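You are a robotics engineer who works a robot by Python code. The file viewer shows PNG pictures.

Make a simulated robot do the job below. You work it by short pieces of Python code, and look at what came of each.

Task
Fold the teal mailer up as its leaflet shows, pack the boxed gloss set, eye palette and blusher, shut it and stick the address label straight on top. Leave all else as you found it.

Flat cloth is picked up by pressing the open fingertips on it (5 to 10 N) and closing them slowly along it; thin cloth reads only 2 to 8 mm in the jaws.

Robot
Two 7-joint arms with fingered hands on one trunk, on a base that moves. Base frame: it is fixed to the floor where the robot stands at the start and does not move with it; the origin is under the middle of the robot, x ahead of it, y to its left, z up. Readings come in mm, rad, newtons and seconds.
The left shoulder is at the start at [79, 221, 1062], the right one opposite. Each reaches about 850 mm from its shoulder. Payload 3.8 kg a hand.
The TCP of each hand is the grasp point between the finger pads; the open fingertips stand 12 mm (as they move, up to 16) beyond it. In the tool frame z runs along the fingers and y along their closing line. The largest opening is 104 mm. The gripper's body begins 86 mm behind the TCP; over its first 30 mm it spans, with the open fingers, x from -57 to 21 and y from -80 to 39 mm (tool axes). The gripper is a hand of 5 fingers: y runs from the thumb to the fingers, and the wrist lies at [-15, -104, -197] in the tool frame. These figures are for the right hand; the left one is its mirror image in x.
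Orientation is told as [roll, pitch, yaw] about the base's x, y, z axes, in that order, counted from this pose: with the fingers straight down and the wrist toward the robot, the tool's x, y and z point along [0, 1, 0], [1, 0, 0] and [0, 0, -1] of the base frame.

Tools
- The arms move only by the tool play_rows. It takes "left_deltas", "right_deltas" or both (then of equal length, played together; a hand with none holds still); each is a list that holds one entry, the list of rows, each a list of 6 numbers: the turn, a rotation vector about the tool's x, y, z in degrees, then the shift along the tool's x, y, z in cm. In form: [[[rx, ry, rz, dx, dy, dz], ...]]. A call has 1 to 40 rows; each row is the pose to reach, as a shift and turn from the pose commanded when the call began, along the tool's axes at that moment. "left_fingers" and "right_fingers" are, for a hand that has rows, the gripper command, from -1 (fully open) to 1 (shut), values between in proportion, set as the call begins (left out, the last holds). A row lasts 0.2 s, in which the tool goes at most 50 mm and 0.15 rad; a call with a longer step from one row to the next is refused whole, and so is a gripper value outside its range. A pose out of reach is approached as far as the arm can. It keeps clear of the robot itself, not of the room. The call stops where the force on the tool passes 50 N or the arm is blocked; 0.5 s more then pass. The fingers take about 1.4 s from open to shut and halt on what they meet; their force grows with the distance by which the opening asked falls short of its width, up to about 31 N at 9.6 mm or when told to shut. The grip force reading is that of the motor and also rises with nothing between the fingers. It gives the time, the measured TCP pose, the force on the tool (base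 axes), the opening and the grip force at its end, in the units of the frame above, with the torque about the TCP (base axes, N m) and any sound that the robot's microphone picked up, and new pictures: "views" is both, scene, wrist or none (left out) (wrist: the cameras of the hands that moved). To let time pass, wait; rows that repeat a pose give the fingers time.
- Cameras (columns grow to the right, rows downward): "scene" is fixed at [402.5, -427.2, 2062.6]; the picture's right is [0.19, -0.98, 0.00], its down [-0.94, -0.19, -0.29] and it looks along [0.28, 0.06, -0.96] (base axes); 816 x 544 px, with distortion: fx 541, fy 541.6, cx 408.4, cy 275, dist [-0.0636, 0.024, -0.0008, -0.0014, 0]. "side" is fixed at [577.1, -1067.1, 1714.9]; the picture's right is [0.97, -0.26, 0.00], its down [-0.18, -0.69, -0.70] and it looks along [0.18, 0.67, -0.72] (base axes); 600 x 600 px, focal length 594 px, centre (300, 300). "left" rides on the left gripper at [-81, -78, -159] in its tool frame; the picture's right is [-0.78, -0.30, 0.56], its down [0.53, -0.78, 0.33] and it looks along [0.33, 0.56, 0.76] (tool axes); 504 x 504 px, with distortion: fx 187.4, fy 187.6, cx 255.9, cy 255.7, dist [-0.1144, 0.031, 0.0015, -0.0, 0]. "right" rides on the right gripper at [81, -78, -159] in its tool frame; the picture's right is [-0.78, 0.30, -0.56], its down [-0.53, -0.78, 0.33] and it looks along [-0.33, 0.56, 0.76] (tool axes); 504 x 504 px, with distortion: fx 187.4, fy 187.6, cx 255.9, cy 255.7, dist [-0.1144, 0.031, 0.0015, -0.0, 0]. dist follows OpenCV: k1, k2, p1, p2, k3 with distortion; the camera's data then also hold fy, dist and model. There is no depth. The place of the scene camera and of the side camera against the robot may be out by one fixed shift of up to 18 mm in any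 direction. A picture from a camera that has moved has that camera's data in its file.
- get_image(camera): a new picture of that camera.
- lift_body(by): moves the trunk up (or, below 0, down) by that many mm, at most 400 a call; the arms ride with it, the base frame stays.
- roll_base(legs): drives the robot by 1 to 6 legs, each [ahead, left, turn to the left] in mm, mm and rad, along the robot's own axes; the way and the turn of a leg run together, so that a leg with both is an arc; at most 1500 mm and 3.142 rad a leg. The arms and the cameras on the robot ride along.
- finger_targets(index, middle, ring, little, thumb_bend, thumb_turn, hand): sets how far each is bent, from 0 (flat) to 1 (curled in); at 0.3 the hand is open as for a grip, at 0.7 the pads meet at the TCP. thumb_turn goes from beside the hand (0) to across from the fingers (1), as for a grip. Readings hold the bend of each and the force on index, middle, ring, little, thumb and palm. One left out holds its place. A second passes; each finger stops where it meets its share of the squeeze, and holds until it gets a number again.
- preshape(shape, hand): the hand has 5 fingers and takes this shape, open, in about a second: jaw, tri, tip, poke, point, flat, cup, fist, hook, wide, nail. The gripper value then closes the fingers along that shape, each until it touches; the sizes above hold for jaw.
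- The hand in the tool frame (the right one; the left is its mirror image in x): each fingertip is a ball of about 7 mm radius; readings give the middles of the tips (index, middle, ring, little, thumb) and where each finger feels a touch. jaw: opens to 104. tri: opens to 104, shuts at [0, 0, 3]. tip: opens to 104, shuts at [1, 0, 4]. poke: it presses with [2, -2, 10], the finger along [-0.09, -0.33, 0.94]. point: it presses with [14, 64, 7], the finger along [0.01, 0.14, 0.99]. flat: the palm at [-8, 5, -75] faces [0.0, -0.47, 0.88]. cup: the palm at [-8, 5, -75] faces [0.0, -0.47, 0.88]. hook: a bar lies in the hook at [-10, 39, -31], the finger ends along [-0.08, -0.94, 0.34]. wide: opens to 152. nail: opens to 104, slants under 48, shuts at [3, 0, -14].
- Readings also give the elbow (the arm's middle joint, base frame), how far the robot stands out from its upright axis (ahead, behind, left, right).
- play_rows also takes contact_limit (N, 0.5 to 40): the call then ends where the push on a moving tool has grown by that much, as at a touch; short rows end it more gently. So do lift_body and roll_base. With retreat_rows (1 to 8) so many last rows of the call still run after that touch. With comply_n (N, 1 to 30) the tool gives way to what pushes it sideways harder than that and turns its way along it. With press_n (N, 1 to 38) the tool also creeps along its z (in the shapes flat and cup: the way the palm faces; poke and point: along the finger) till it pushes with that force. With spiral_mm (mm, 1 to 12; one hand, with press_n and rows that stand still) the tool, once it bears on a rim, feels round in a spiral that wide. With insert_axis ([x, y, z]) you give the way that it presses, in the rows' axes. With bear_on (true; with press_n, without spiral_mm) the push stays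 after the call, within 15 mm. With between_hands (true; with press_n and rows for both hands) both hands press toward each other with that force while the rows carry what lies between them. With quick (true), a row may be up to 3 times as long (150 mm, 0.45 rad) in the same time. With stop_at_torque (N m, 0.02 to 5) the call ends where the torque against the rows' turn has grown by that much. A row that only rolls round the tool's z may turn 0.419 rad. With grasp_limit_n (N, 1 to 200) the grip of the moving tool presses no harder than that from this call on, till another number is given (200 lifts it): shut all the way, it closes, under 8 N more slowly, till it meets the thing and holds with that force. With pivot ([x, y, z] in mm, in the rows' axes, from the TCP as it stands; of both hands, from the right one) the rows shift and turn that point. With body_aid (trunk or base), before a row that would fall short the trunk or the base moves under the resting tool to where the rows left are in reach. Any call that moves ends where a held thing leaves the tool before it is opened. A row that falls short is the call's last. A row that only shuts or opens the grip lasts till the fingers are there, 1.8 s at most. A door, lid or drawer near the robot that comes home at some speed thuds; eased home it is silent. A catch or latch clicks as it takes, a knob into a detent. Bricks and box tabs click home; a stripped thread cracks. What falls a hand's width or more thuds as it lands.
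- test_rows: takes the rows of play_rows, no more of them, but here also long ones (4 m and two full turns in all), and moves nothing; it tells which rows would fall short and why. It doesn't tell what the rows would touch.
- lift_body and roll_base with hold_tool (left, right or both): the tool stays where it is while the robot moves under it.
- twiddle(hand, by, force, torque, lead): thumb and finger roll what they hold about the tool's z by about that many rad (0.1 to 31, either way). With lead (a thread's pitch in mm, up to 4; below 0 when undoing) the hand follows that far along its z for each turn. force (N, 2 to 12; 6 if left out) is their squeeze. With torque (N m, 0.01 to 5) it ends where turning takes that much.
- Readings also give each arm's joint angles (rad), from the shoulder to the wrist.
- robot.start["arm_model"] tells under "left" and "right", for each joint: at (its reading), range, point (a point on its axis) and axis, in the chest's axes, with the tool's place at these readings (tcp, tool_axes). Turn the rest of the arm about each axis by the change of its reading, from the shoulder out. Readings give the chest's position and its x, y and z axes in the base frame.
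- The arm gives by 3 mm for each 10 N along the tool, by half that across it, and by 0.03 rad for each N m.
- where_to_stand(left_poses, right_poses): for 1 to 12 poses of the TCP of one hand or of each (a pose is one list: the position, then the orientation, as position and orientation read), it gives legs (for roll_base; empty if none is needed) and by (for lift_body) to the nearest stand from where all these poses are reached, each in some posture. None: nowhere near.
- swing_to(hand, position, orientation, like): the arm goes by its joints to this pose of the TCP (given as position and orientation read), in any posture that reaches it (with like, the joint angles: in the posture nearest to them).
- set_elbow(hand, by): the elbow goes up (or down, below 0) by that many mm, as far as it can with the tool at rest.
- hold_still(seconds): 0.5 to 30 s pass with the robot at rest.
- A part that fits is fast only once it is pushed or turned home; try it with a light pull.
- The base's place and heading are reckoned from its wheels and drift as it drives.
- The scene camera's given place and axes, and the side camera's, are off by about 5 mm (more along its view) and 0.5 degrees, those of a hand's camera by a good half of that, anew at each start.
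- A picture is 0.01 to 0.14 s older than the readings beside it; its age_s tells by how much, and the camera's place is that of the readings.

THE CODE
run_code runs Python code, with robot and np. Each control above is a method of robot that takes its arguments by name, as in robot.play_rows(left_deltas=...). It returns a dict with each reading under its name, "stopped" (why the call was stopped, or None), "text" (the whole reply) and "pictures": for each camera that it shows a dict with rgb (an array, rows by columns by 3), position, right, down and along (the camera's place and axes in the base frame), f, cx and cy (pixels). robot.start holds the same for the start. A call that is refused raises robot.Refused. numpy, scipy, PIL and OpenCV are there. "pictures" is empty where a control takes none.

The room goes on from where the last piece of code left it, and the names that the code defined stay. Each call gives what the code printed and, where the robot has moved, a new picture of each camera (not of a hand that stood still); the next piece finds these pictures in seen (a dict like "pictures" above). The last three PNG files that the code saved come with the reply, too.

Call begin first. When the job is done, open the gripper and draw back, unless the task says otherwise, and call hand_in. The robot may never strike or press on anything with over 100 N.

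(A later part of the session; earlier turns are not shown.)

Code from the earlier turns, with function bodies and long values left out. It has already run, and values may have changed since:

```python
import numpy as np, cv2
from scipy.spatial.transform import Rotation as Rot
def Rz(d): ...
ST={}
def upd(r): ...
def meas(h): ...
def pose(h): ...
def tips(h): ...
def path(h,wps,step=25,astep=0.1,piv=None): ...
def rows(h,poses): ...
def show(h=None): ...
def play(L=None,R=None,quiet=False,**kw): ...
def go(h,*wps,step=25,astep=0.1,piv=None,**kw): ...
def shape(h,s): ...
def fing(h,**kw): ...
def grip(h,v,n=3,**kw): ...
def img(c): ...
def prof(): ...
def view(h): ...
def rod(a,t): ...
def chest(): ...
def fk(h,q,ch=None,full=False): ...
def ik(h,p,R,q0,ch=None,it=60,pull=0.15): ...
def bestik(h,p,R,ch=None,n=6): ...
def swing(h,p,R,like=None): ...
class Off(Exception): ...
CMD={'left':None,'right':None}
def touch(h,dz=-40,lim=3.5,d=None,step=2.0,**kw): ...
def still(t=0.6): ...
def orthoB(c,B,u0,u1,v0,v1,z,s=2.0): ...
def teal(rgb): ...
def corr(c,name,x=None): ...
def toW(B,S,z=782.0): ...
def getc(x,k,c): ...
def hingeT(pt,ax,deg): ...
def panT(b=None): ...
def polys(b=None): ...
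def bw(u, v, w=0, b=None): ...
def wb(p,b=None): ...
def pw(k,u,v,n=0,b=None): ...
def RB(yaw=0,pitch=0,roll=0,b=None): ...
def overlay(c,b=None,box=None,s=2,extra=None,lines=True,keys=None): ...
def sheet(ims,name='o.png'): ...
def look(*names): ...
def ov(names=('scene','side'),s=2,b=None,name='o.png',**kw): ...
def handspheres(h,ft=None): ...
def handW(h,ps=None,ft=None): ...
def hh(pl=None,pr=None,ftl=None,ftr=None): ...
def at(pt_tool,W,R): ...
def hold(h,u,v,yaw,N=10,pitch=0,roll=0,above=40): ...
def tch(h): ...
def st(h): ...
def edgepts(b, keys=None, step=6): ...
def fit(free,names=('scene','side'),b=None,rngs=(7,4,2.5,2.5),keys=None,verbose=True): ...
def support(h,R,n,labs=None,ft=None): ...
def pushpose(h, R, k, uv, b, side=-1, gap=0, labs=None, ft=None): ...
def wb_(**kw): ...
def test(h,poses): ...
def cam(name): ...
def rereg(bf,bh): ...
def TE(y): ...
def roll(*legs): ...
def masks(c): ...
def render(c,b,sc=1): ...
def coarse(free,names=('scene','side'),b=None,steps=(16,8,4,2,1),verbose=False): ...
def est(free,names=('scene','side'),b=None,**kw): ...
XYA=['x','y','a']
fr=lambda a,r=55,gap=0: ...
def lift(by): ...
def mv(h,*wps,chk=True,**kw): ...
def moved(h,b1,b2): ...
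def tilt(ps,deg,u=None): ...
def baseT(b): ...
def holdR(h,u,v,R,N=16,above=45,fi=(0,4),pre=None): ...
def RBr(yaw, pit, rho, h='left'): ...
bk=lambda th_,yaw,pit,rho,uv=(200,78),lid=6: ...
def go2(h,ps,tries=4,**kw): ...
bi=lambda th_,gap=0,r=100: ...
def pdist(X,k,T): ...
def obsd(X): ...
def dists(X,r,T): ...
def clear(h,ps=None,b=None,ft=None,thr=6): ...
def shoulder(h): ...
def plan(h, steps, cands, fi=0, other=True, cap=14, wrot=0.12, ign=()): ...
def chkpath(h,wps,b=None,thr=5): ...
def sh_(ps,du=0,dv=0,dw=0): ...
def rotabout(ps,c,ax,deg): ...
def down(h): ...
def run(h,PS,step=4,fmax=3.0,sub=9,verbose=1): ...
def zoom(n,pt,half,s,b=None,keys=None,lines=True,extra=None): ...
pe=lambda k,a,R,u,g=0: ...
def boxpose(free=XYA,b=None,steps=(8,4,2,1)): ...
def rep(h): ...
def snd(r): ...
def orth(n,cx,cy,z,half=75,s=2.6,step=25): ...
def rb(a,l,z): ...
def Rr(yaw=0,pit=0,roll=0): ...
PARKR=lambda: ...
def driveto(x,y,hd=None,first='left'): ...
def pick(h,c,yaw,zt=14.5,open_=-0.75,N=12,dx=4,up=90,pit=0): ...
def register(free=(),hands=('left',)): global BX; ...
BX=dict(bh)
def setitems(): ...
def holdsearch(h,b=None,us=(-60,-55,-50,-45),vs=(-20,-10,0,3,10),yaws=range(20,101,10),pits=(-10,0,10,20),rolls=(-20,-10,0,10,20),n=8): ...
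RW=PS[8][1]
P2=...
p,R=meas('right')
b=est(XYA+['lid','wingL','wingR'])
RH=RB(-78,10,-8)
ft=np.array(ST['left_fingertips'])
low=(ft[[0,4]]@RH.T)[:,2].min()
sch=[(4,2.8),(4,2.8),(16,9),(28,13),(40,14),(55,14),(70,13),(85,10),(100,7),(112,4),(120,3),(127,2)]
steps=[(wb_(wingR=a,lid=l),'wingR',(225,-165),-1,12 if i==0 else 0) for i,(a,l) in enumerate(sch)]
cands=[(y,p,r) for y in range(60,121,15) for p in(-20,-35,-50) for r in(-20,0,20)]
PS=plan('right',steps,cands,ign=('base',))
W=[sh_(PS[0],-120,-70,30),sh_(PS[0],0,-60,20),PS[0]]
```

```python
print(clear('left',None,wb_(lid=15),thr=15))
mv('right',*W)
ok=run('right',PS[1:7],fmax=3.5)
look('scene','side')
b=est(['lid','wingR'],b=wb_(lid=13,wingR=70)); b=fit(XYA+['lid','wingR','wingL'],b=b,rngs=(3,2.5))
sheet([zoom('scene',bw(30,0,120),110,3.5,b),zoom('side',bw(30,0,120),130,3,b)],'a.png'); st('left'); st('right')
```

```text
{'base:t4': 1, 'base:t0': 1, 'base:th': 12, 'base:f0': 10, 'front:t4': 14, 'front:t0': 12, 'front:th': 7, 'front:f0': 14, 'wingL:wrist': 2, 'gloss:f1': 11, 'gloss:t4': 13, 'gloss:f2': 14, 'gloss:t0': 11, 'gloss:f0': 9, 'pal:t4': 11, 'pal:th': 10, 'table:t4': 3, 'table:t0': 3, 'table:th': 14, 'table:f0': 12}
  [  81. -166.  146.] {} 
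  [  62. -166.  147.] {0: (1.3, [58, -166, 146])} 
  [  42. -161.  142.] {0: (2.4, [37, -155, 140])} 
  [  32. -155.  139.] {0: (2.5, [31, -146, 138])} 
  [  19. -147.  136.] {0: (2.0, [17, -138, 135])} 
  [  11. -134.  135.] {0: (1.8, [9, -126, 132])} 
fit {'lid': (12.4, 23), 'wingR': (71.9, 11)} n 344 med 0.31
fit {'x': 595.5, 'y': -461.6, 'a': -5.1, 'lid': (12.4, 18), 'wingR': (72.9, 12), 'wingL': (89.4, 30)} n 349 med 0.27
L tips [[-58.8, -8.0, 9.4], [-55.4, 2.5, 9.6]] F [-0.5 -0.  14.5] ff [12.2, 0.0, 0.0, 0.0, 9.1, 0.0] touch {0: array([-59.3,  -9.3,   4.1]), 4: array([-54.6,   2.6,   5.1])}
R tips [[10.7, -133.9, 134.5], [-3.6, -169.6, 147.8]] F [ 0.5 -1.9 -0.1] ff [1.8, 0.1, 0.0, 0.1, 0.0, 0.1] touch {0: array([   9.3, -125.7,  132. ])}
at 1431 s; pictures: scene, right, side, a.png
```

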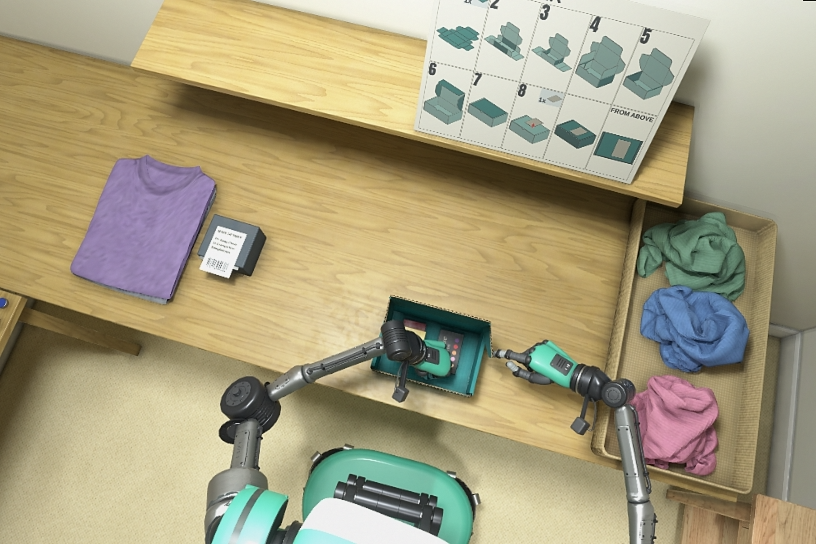

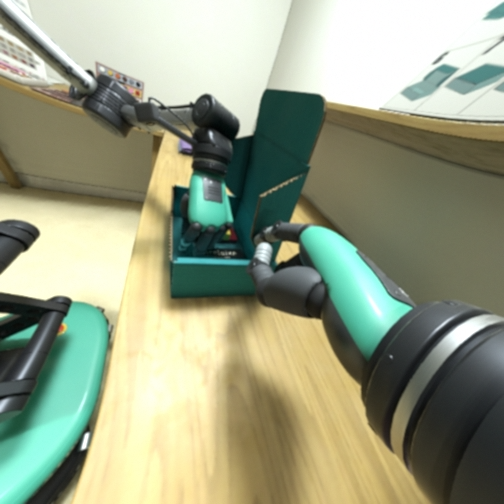

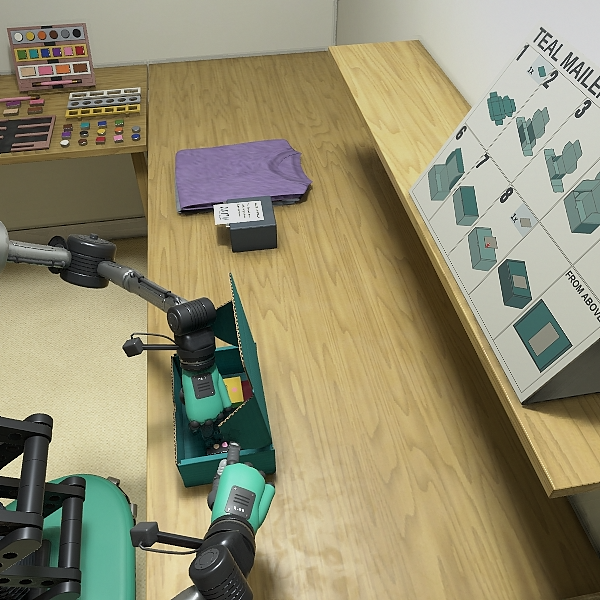

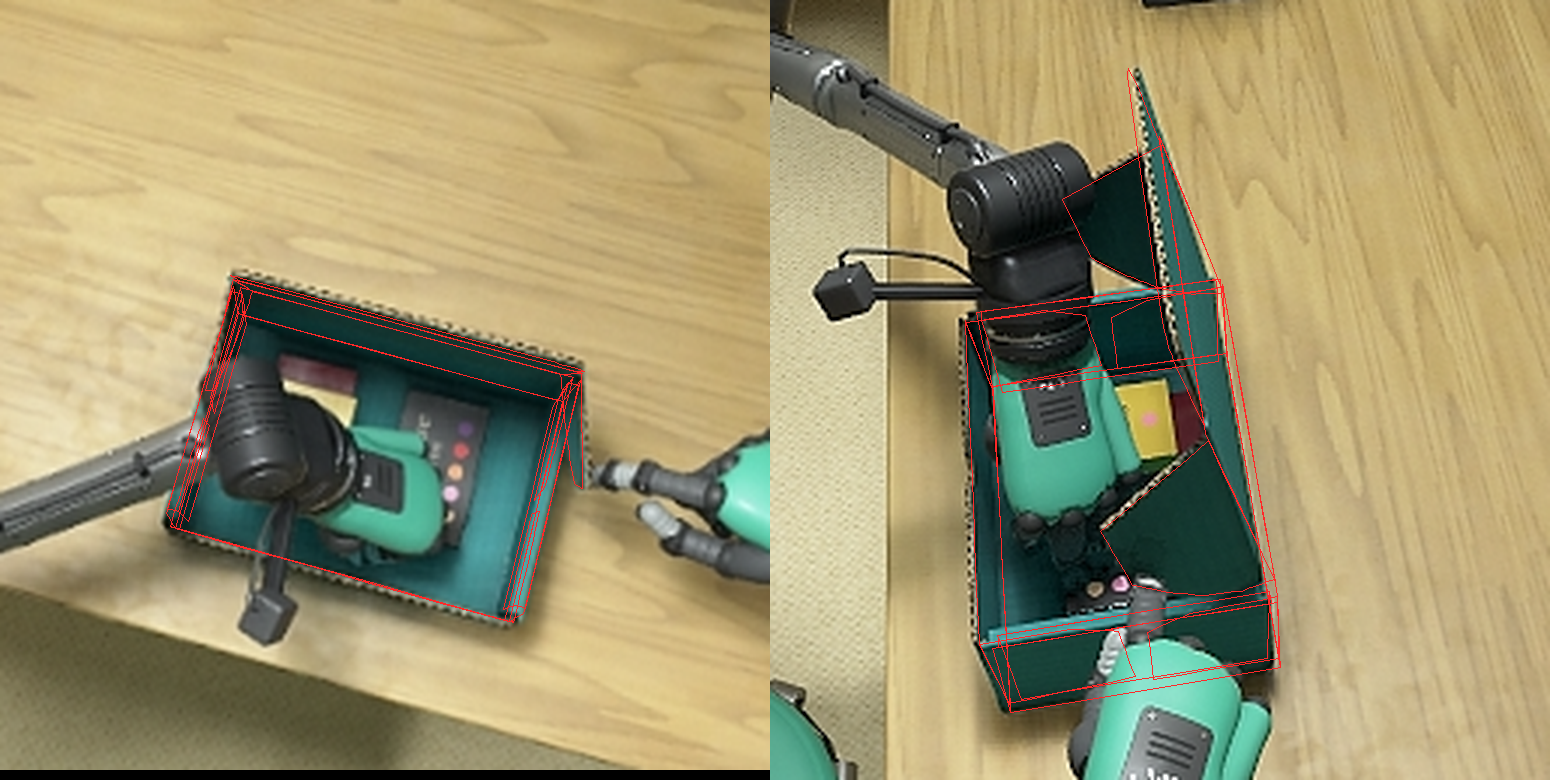

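```python
RW=PS[6][1]
P2=[pushpose('right',RW,'wingR',(225,-163),wb_(wingR=a,lid=l),labs=['t0']) for a,l in [(85,10),(100,7),(112,4),(121,3),(129,2)]]
ok=run('right',P2,fmax=3.5)
look('scene','side'); b=est(['lid','wingR'],b=wb_(lid=2,wingR=130))
for ps in (P2[2],P2[1],P2[0],sh_(P2[0],3,-25,0)): go2('right',ps,step=5)
look('scene','side','right')
b=est(['lid','wingR','wingL'],b=wb_(lid=3,wingR=93))
sheet([zoom('scene',bw(30,0,120),110,3.5,b),zoom('side',bw(30,0,120),130,3,b)],'a.png'); st('left'); st('right')
```

```text
[  10. -118.  138.] {0: (1.5, [8, -109, 136])} 
  [  13. -103.  141.] {0: (1.3, [10, -95, 139])} 
  [ 18. -92. 142.] {0: (1.6, [23, -84, 139])} 
  [ 22. -83. 144.] {0: (1.5, [28, -77, 141])} 
  [ 29. -74. 146.] {0: (2.0, [34, -67, 142])} 
fit {'lid': (1.5, 25), 'wingR': (130.0, 15)} n 389 med 0.37
fit {'lid': (3.2, 41), 'wingR': (96.7, 12), 'wingL': (92.0, 32)} n 407 med 0.36
L tips [[-58.8, -8.0, 9.4], [-55.4, 2.5, 9.6]] F [ 0.3 -0.1 14.8] ff [12.1, 0.1, 0.0, 0.0, 9.1, 0.0] touch {0: array([-60.4,  -8.8,   3.9]), 4: array([-55.5,   3. ,   5.4])}
R tips [[14.1, -144.2, 136.0], [-0.1, -179.4, 149.9]] F [ 0.1 -0.2  0.2] ff [0.0, 0.0, 0.1, 0.1, 0.0, 0.0] touch {0: array([  13.1, -135. ,  134.6])}
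at 1446 s; pictures: scene, right, side, a.png
```

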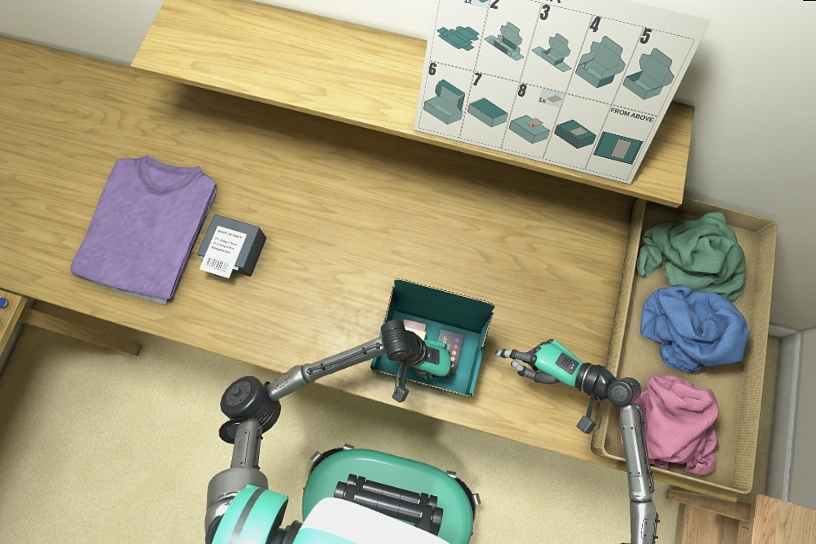

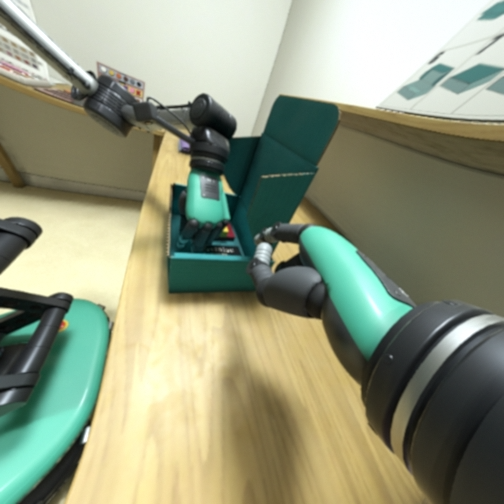

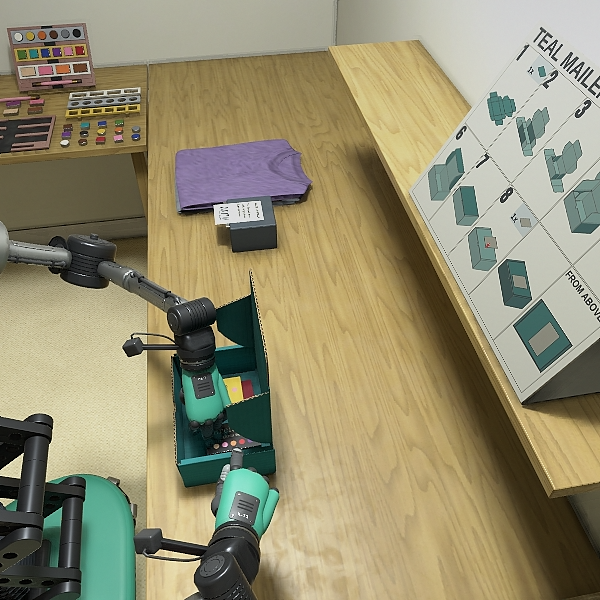

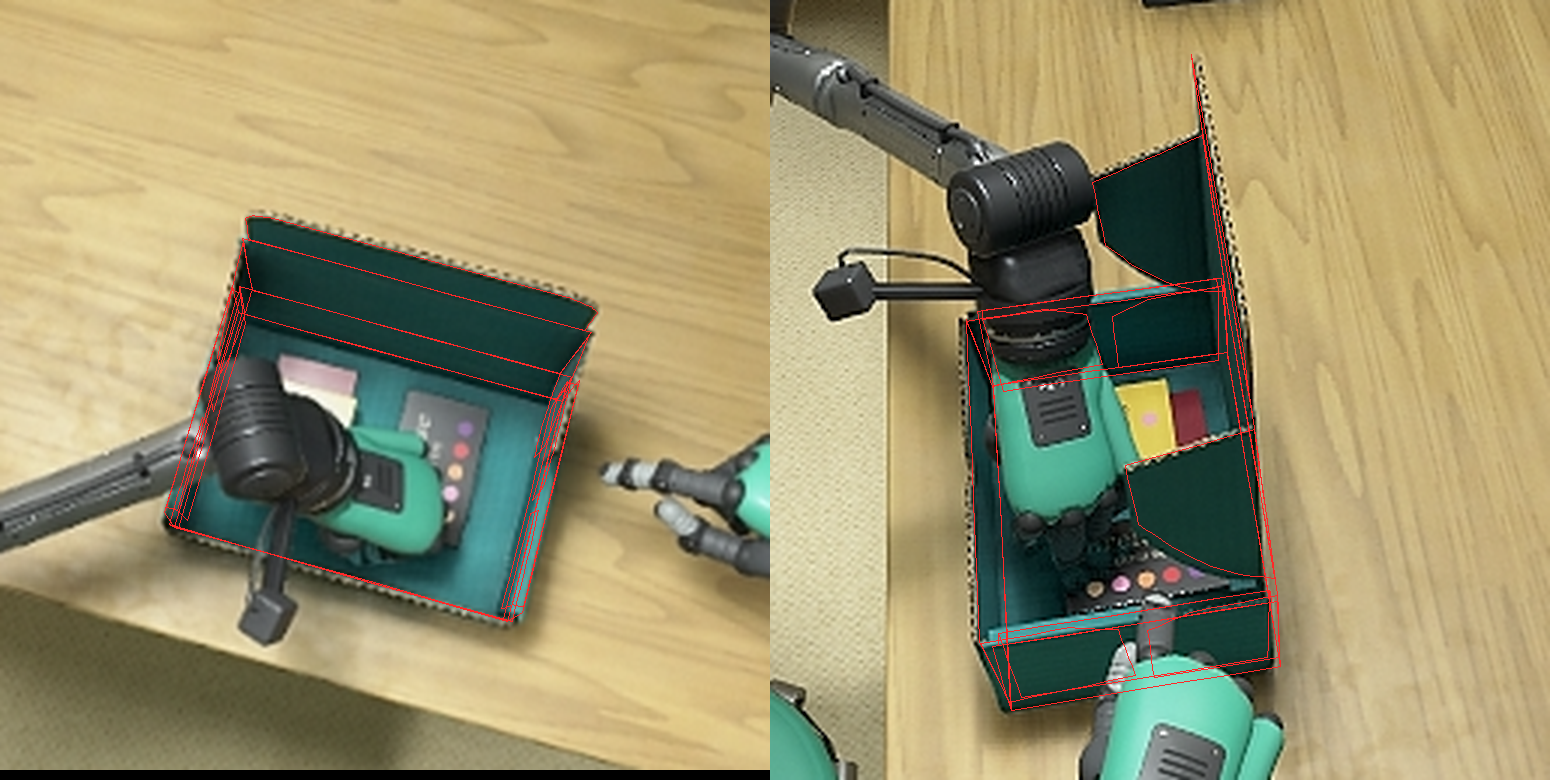

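```python
BX.update(lid=3.2,wingR=96,wingL=92)
mv('right',sh_(pose('right'),-60,-60,40))
p,R=meas('left'); CMD['left']=None
go2('left',(p+[0,0,25],R),step=5); mv('left',(p+[0,0,120],R),(bw(-95,0,150),R),(bw(-110,110,170),RB(-90,0,20)))
shape('left','jaw'); grip('left',0.2,6); shape('right','jaw'); grip('right',0.3,6)
RH=RB(-90,0,20)
W=[(bw(-70,112.5,130),RH),(bw(-44,112.5,58),RH)]
print(ST['left_opening'],ST['right_opening'],chkpath('left',W,thr=12))
def tuckpose(th,ph,lead,v=-40,r=55,roll=0,h='right'):
    T=panT(wb_(tuck=th,lid=ph))['tuck']; P=T[:3,:3]@np.array([305+r,v,0])+T[:3,3]
    R=RB(0,-(th+ph+lead),0)@Rot.from_euler('y',roll,degrees=True).as_matrix()
    return (P-R@np.array([0,0,3.5]),R)
ftj=np.array([[6,8,4],[-11,8,4],[-27,9,0],[-42,11,-12],[0,-9,3.]])
q=ST['right_joint angles']
for roll_ in (0,20,-20):
  print('roll',roll_); q=ST['right_joint angles']
  for th,ph,ld in [(0,3,0),(8,18,15),(30,10,15),(60,3,5),(80,3,-5),(100,3,-12)]:
    ps=tuckpose(th,ph,ld,roll=roll_); q,e,mg=ik('right',*ps,q,it=60)
    print(th,np.round(wb(ps[0])),'wrist',np.round(wb(ps[0]+ps[1]@[-15,-104,-197])),{k:v for k,v in clear('right',ps,wb_(tuck=th,lid=ph),ft=ftj,thr=10).items() if not k.startswith('tuck')},hh(pl=W[-1],pr=ps,ftr=ftj),round(e),round(mg),np.round(np.degrees(q)))
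```

```text
42.4 36.7 {}
roll 0
0 [ 70. -40. 286.] wrist [-45. -55. 477.] {} (183, 'palm', 't4') 0 29 [119.  32. -86.  99.  70. -86.  68.]
8 [  7. -40. 273.] wrist [-201.  -55.  353.] {} (132, 'wrist', 'cam') 0 8 [111.  40. -92. 136.  21. -97.  94.]
30 [ 16. -40. 270.] wrist [-205.  -55.  297.] {} (116, 'wrist', 'cam') 0 7 [ 76.  38. -74. 137. -17. -96.  75.]
60 [ 20. -40. 254.] wrist [-202.  -55.  231.] {} (98, 'wrist', 'cam') 0 10 [ 41.  30. -57. 134. -51. -74.  66.]
80 [ 14. -40. 235.] wrist [-200.  -55.  174.] {} (73, 'palm', 'cam') 0 15 [ 27.  27. -52. 129. -74. -61.  76.]
100 [ 15. -40. 215.] wrist [-180.  -55.  108.] {} (43, 'palm', 'cam') 0 26 [ 27.  29. -56. 118. -97. -63.  97.]
roll 20
0 [ 70. -41. 285.] wrist [ -44. -123.  460.] {} (183, 'palm', 't4') 0 38 [103.  42. -70. 105.  68. -77.  71.]
8 [  7. -41. 272.] wrist [-189. -123.  340.] {} (151, 'palm', 't4') 0 3 [ 85.  55. -70. 141.  13. -73.  90.]
30 [ 16. -41. 269.] wrist [-191. -123.  288.] {} (149, 'palm', 'th') 0 3 [ 66.  53. -64. 141. -14. -67.  88.]
60 [ 20. -41. 254.] wrist [-186. -123.  225.] {} (132, 'palm', 'th') 0 7 [ 46.  50. -58. 137. -43. -57.  91.]
80 [ 14. -41. 235.] wrist [-183. -123.  171.] {} (118, 'palm', 'th') 0 12 [ 32.  45. -52. 132. -69. -48. 101.]
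100 [ 15. -41. 215.] wrist [-163. -123.  108.] {} (98, 'palm', 'cam') 0 23 [ 34.  45. -59. 121. -96. -54. 121.]
roll -20
0 [ 70. -39. 285.] wrist [-44.  14. 470.] {} (137, 'wrist', 'cam') 0 22 [129.  19. -99.  91.  72. -93.  63.]
8 [  7. -39. 272.] wrist [-196.   14.  348.] {} (66, 'wrist', 'cam') 0 10 [ 137.   19. -113.  126.   44. -105.  105.]
30 [ 16. -39. 269.] wrist [-200.   14.  293.] {} (51, 'wrist', 'cam') 0 1 [ 134.   14. -119.  126.   29. -114.  113.]
60 [ 20. -39. 254.] wrist [-195.   14.  229.] {} (32, 'wrist', 'cam') 57 0 [  96.   23. -103.  123.  -25. -115.   84.]
80 [ 14. -39. 235.] wrist [-193.   14.  173.] {} (20, 'palm', 'cam') 0 26 [ 30.  13. -56. 118. -86. -75.  63.]
100 [ 15. -39. 215.] wrist [-173.   14.  108.] {} (-7, 'palm', 'cam') 0 36 [  27.   14.  -56.  108. -104.  -75.   83.]
at 1460 s; pictures: scene, right, left, side
```

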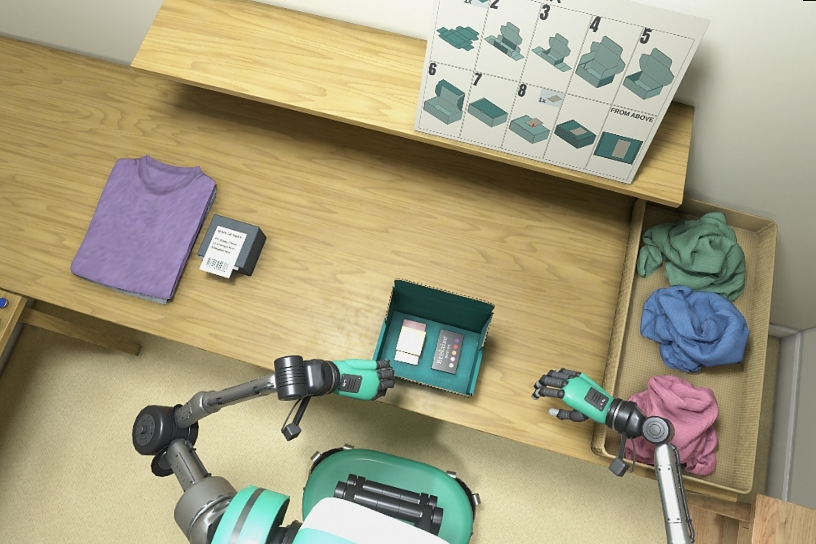

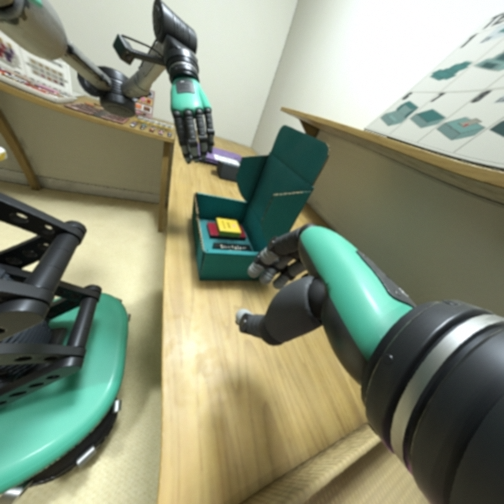

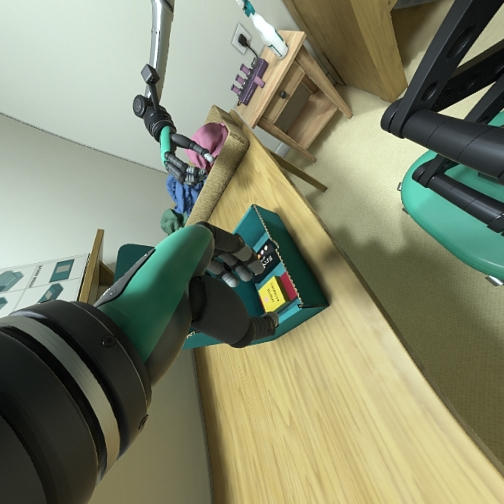

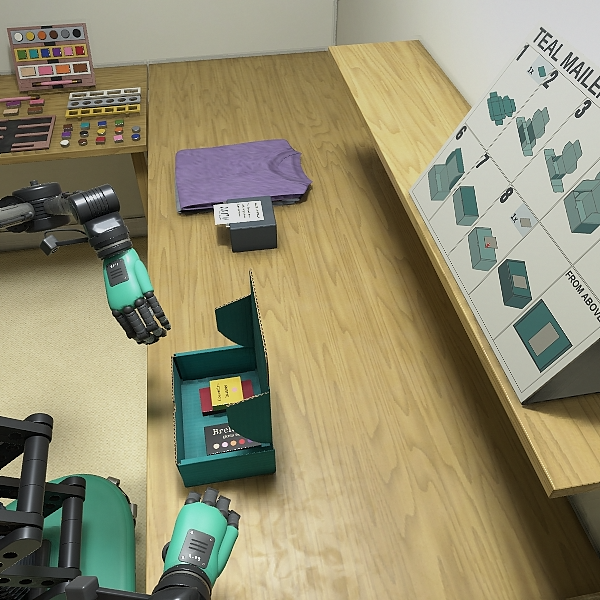

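```python
mv('left',W[0])
r=go('left',W[1],step=6,contact_limit=5); print(r['stopped'])
grip('left',1,7,grasp_limit_n=12); st('left'); print(ST['left_opening'])
seq=[(0,3,0),(2,8,6),(5,13,12),(10,15,16),(20,13,16),(30,10,15),(45,6,10),(60,3,5),(80,3,-3),(100,3,-10)]
TP=[tuckpose(*s,v=-35,roll=8) for s in seq]
A0=sh_(TP[0],0,0,45); Apre=(bw(-20,-190,320),RB(30,-10))
print(chkpath('right',[Apre,A0,TP[0]],thr=15))
print(test('right',path('right',[Apre,A0]+TP,70,0.2)))
```

```text
None
L tips [[-49.4, 109.5, 51.5], [-44.8, 128.5, 55.4]] F [ 0.7 -0.3  0. ] ff [5.9, 2.0, 2.7, 0.0, 10.5, 0.0] touch {0: array([-50.1, 113.3,  51.9]), 1: array([-34.2, 113.2,  58.9]), 2: array([-19.5, 113.5,  66.2]), 4: array([-44. , 123. ,  54.9])}
4.9
{}
every row is in reach
right fingertips at the last pose, as now bent (base frame): [[607.0, -493.0, 1022.0], [608.0, -509.0, 1022.0], [605.0, -525.0, 1023.0], [593.0, -542.0, 1024.0], [609.0, -498.0, 971.0]]
at 1468 s; pictures: scene, left, side
```

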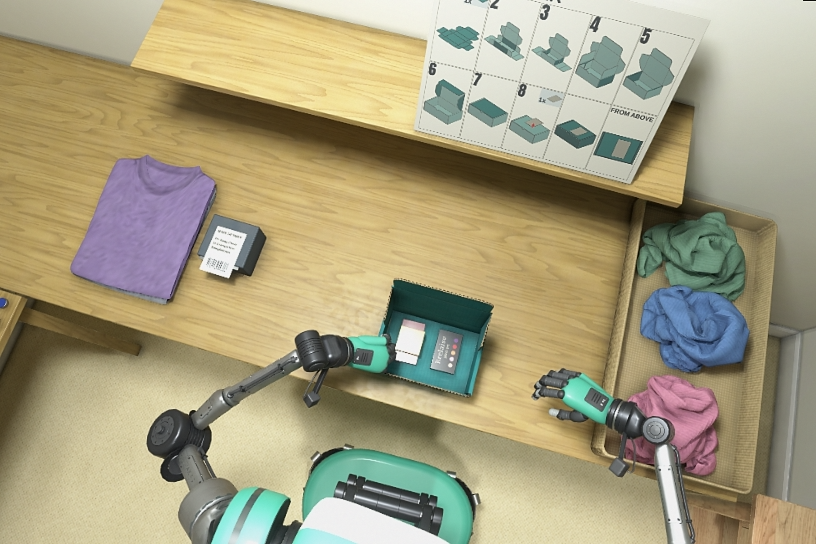

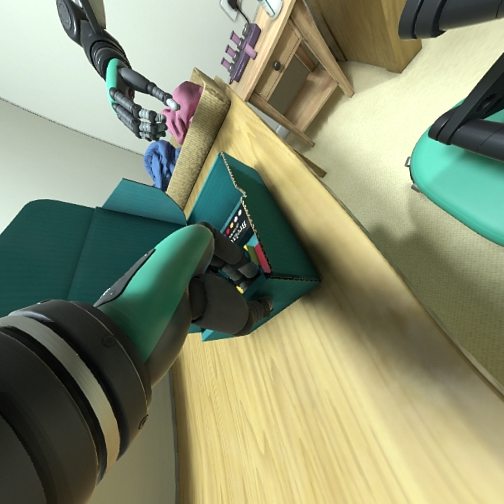

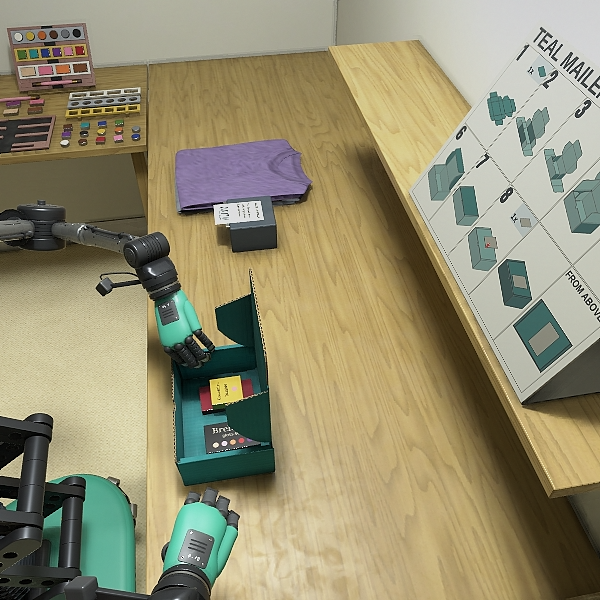

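```python
look('scene','side')
b=est(XYA+['lid','wingR','wingL']); BX=b; setitems(); st('left')
TP=[tuckpose(th,ph-3+BX['lid'],ld,v=-35,roll=8) for th,ph,ld in seq]
A0=sh_(TP[0],0,0,45)
mv('right',(bw(-50,-220,280),RB(45,-20)),Apre,A0)
look('scene','side','right')
sheet([zoom('right',bw(70,-35,280),120,3,b),zoom('side',bw(30,0,220),130,3,b,extra=tips('right'))],'a.png'); st('right')
```

```text
fit {'x': 595.6, 'y': -458.4, 'a': -6.9, 'lid': (3.0, 54), 'wingR': (101.5, 19), 'wingL': (91.5, 51)} n 507 med 0.67
L tips [[-52.0, 105.7, 51.5], [-47.9, 124.7, 55.4]] F [ 0.7 -0.3  0. ] ff [5.9, 2.0, 2.7, 0.0, 10.5, 0.0] touch {0: array([-52.8, 109.5,  51.9]), 1: array([-36.9, 109.8,  58.9]), 2: array([-22.2, 110.6,  66.2]), 4: array([-47.1, 119.3,  54.9])}
R tips [[92.1, -31.0, 328.2], [40.4, -35.6, 326.0]] F [-0.6 -0.6  0.5] ff [0.0, 0.0, 0.1, 0.0, 0.0, 0.0] touch {0: array([134.9, -17.8, 331. ])}
at 1472 s; pictures: scene, right, side, a.png
```

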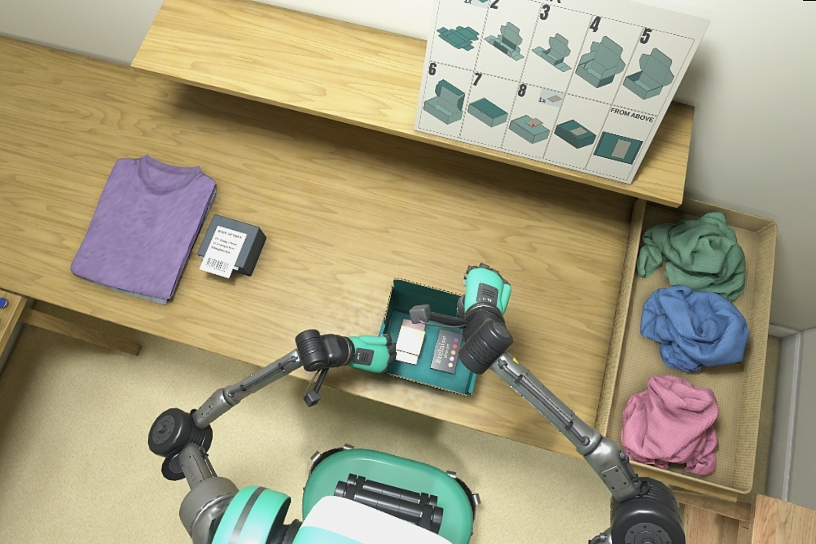

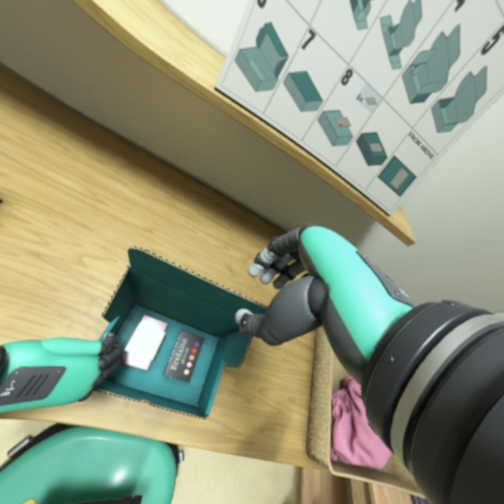

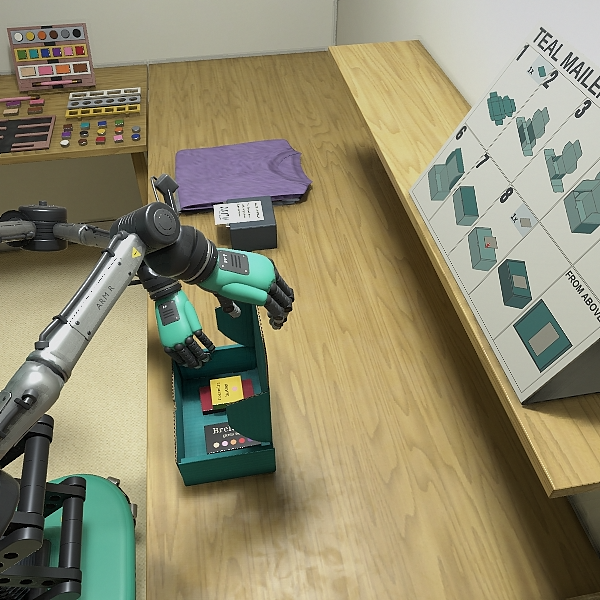

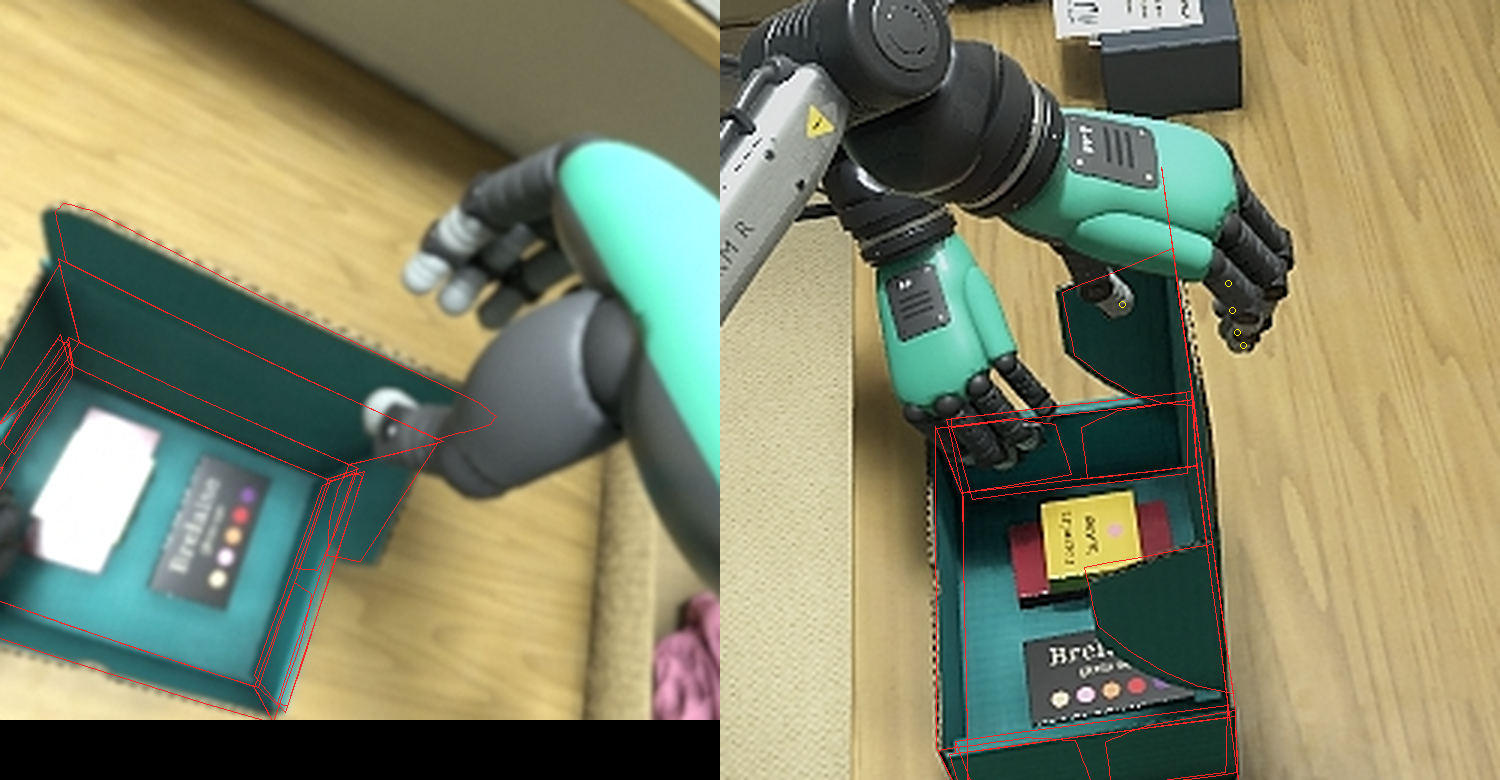

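```python
go2('left',sh_(pose('left'),0,-3,-1),step=2); still(); st('left')
look('scene','side','right')
b=est(XYA+['lid','wingR','wingL'],names=('scene','side','right'))
sheet([zoom('right',bw(70,-35,280),120,3,b),zoom('side',bw(0,0,100),130,3,b,extra=tips('right'))],'a.png'); st('right')
```

```text
L tips [[-50.9, 100.3, 52.3], [-48.0, 119.9, 55.7]] F [-1.1  1.8  1.5] ff [6.6, 0.9, 2.4, 0.0, 11.0, 0.0] touch {0: array([-50.9, 104. ,  51.7]), 1: array([-36.5, 105.2,  57.4]), 2: array([-22.1, 106.1,  67.5]), 4: array([-48. , 115.2,  54.8])}
fit {'x': 596.6, 'y': -460.0, 'a': -4.9, 'lid': (3.5, 25), 'wingR': (96.2, 27), 'wingL': (91.5, 34)} n 473 med 0.34
R tips [[92.1, -30.7, 327.7], [40.5, -35.4, 325.5]] F [-0.2  0.4 -0.1] ff [0.0, 0.0, 0.0, 0.1, 0.0, 0.0] touch {0: array([134.9, -17.4, 330.5])}
at 1473 s; pictures: scene, side, a.png
```

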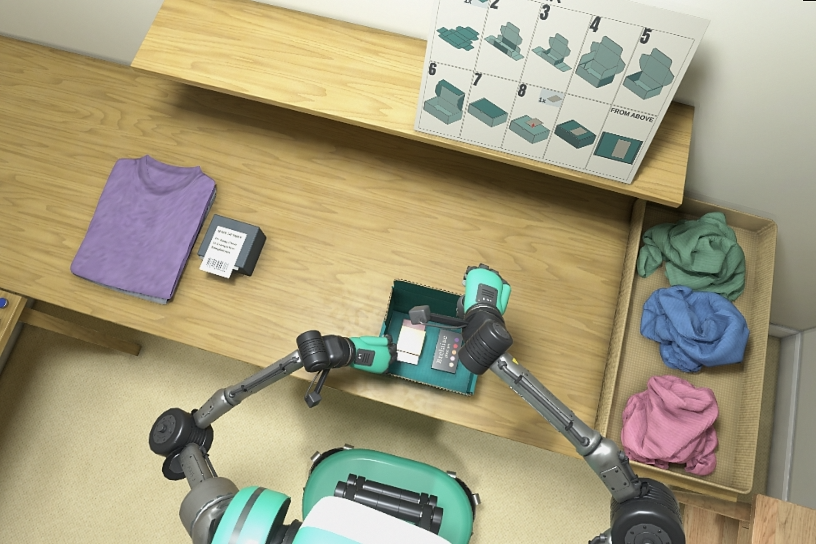

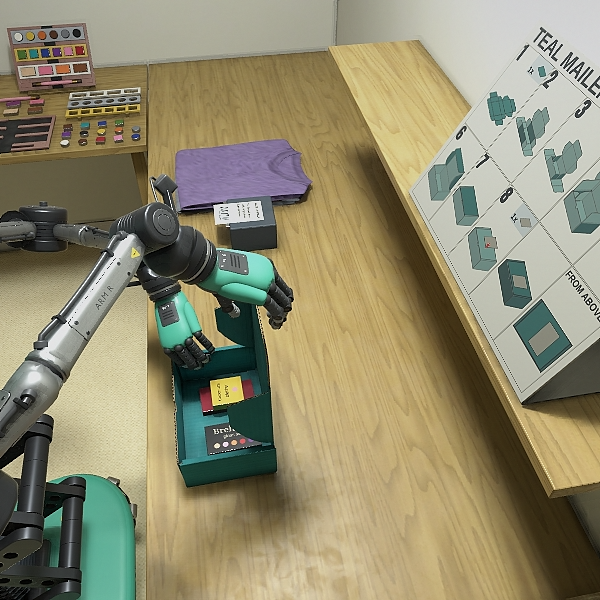

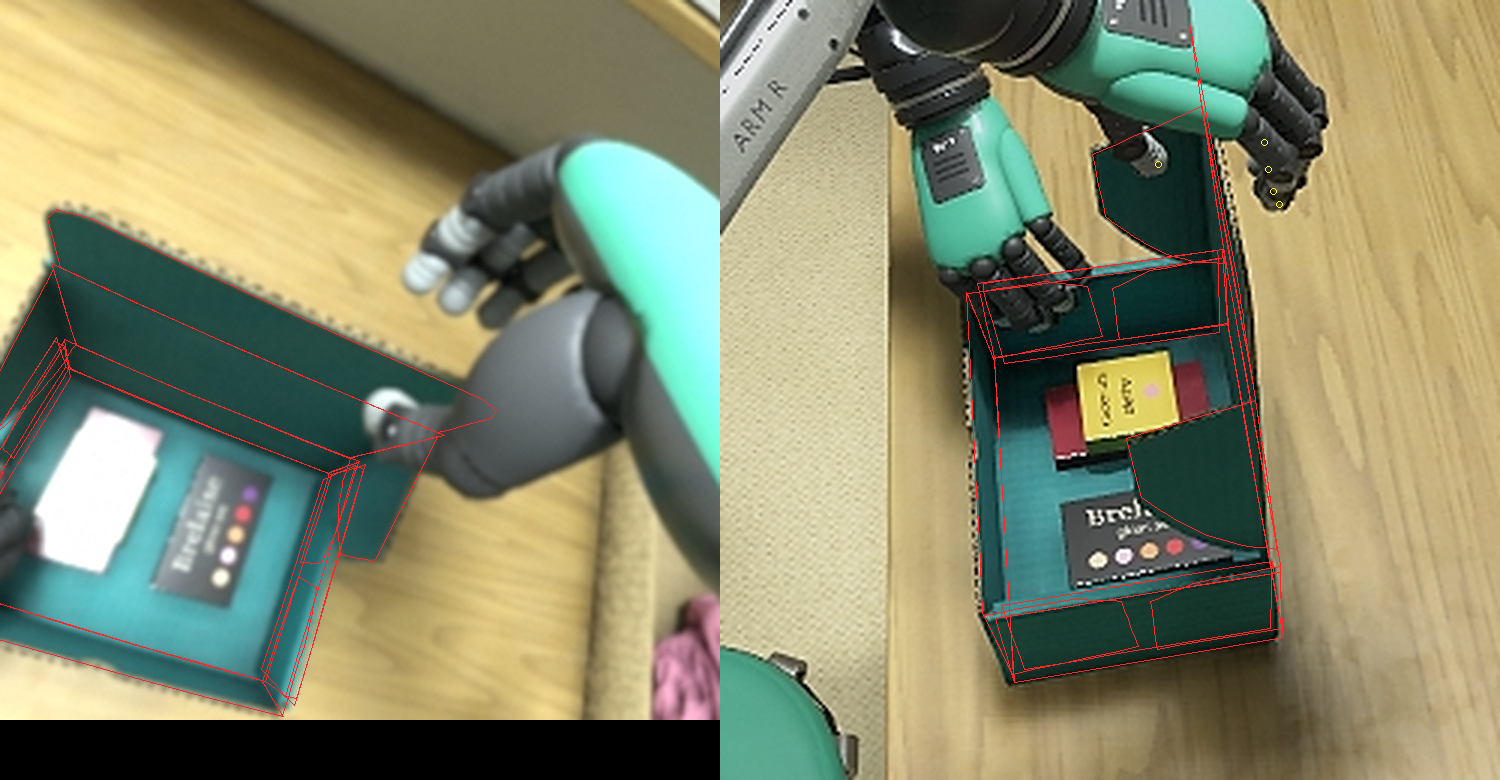

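```python
BX=b; setitems()
TP=[tuckpose(th,ph-3+BX['lid'],ld,v=-35,r=53,roll=8) for th,ph,ld in seq]
mv('right',sh_(TP[0],0,0,40))
r=go('right',TP[0],step=6,contact_limit=4); print(r['stopped'])
grip('right',1,7,grasp_limit_n=18); st('right'); print(ST['right_opening'])
def tk(ps):
    r=go2('right',ps,step=5,astep=0.06)
    F=Rz(-BX['a'])@np.array(ST['right_wrist_force'])
    print(np.round(wb(meas('right')[0])),'F',np.round(F,1),'ff',ST['right_finger forces'],'op',ST['right_opening'],'LF',np.round(Rz(-BX['a'])@np.array(ST['left_wrist_force']),1))
    return np.linalg.norm(F)<16 and not r['stopped']
for ps in TP[1:6]:
    if not tk(ps): break
look('scene','side','right','left')
b=est(['lid','tuck'],names=('scene','side'),b=wb_(lid=10,tuck=30))
sheet([zoom('right',bw(30,-35,250),150,2.5,b),zoom('side',bw(30,0,180),130,3,b)],'a.png')
```

```text
None
R tips [[69.5, -27.4, 280.9], [57.8, -34.3, 279.8]] F [-0.4 -2.3  1.3] ff [9.0, 3.7, 2.3, 2.0, 16.9, 0.0] touch {0: array([ 65.7, -28. , 279.5]), 1: array([ 66.2, -45.8, 279.2]), 2: array([ 66.9, -62.6, 279.4]), 3: array([ 65.8, -79.8, 289.1]), 4: array([ 62.9, -34.3, 279.9])}
0.1
[ 45. -38. 283.] F [ 0.4 -1.7  0.6] ff [9.0, 4.0, 2.2, 2.7, 17.6, 0.0] op 0.1 LF [0.4 0.8 1.6]
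[ 26. -35. 279.] F [-0.5 -3.6  4.1] ff [11.4, 3.6, 2.6, 3.9, 20.9, 0.0] op 0.1 LF [-0.1  0.9  1.2]
[ 14. -37. 274.] F [-0.6 -3.7  5.4] ff [11.8, 3.6, 3.2, 4.7, 22.1, 0.1] op 0.1 LF [-0.3  2.6  1.2]
[ 13. -35. 272.] F [-1.9 -4.5  7.9] ff [11.4, 3.6, 3.5, 5.6, 22.3, 0.0] op 0.1 LF [0.7 2.5 1.6]
[ 14. -35. 271.] F [-2.5 -3.   8.1] ff [11.6, 3.8, 3.6, 5.7, 21.9, 0.1] op 0.1 LF [0.8 1.6 0.2]
fit {'lid': (13.6, 87), 'tuck': (21.4, 28)} n 354 med 0.37
at 1485 s; pictures: scene, right, side, a.png
```

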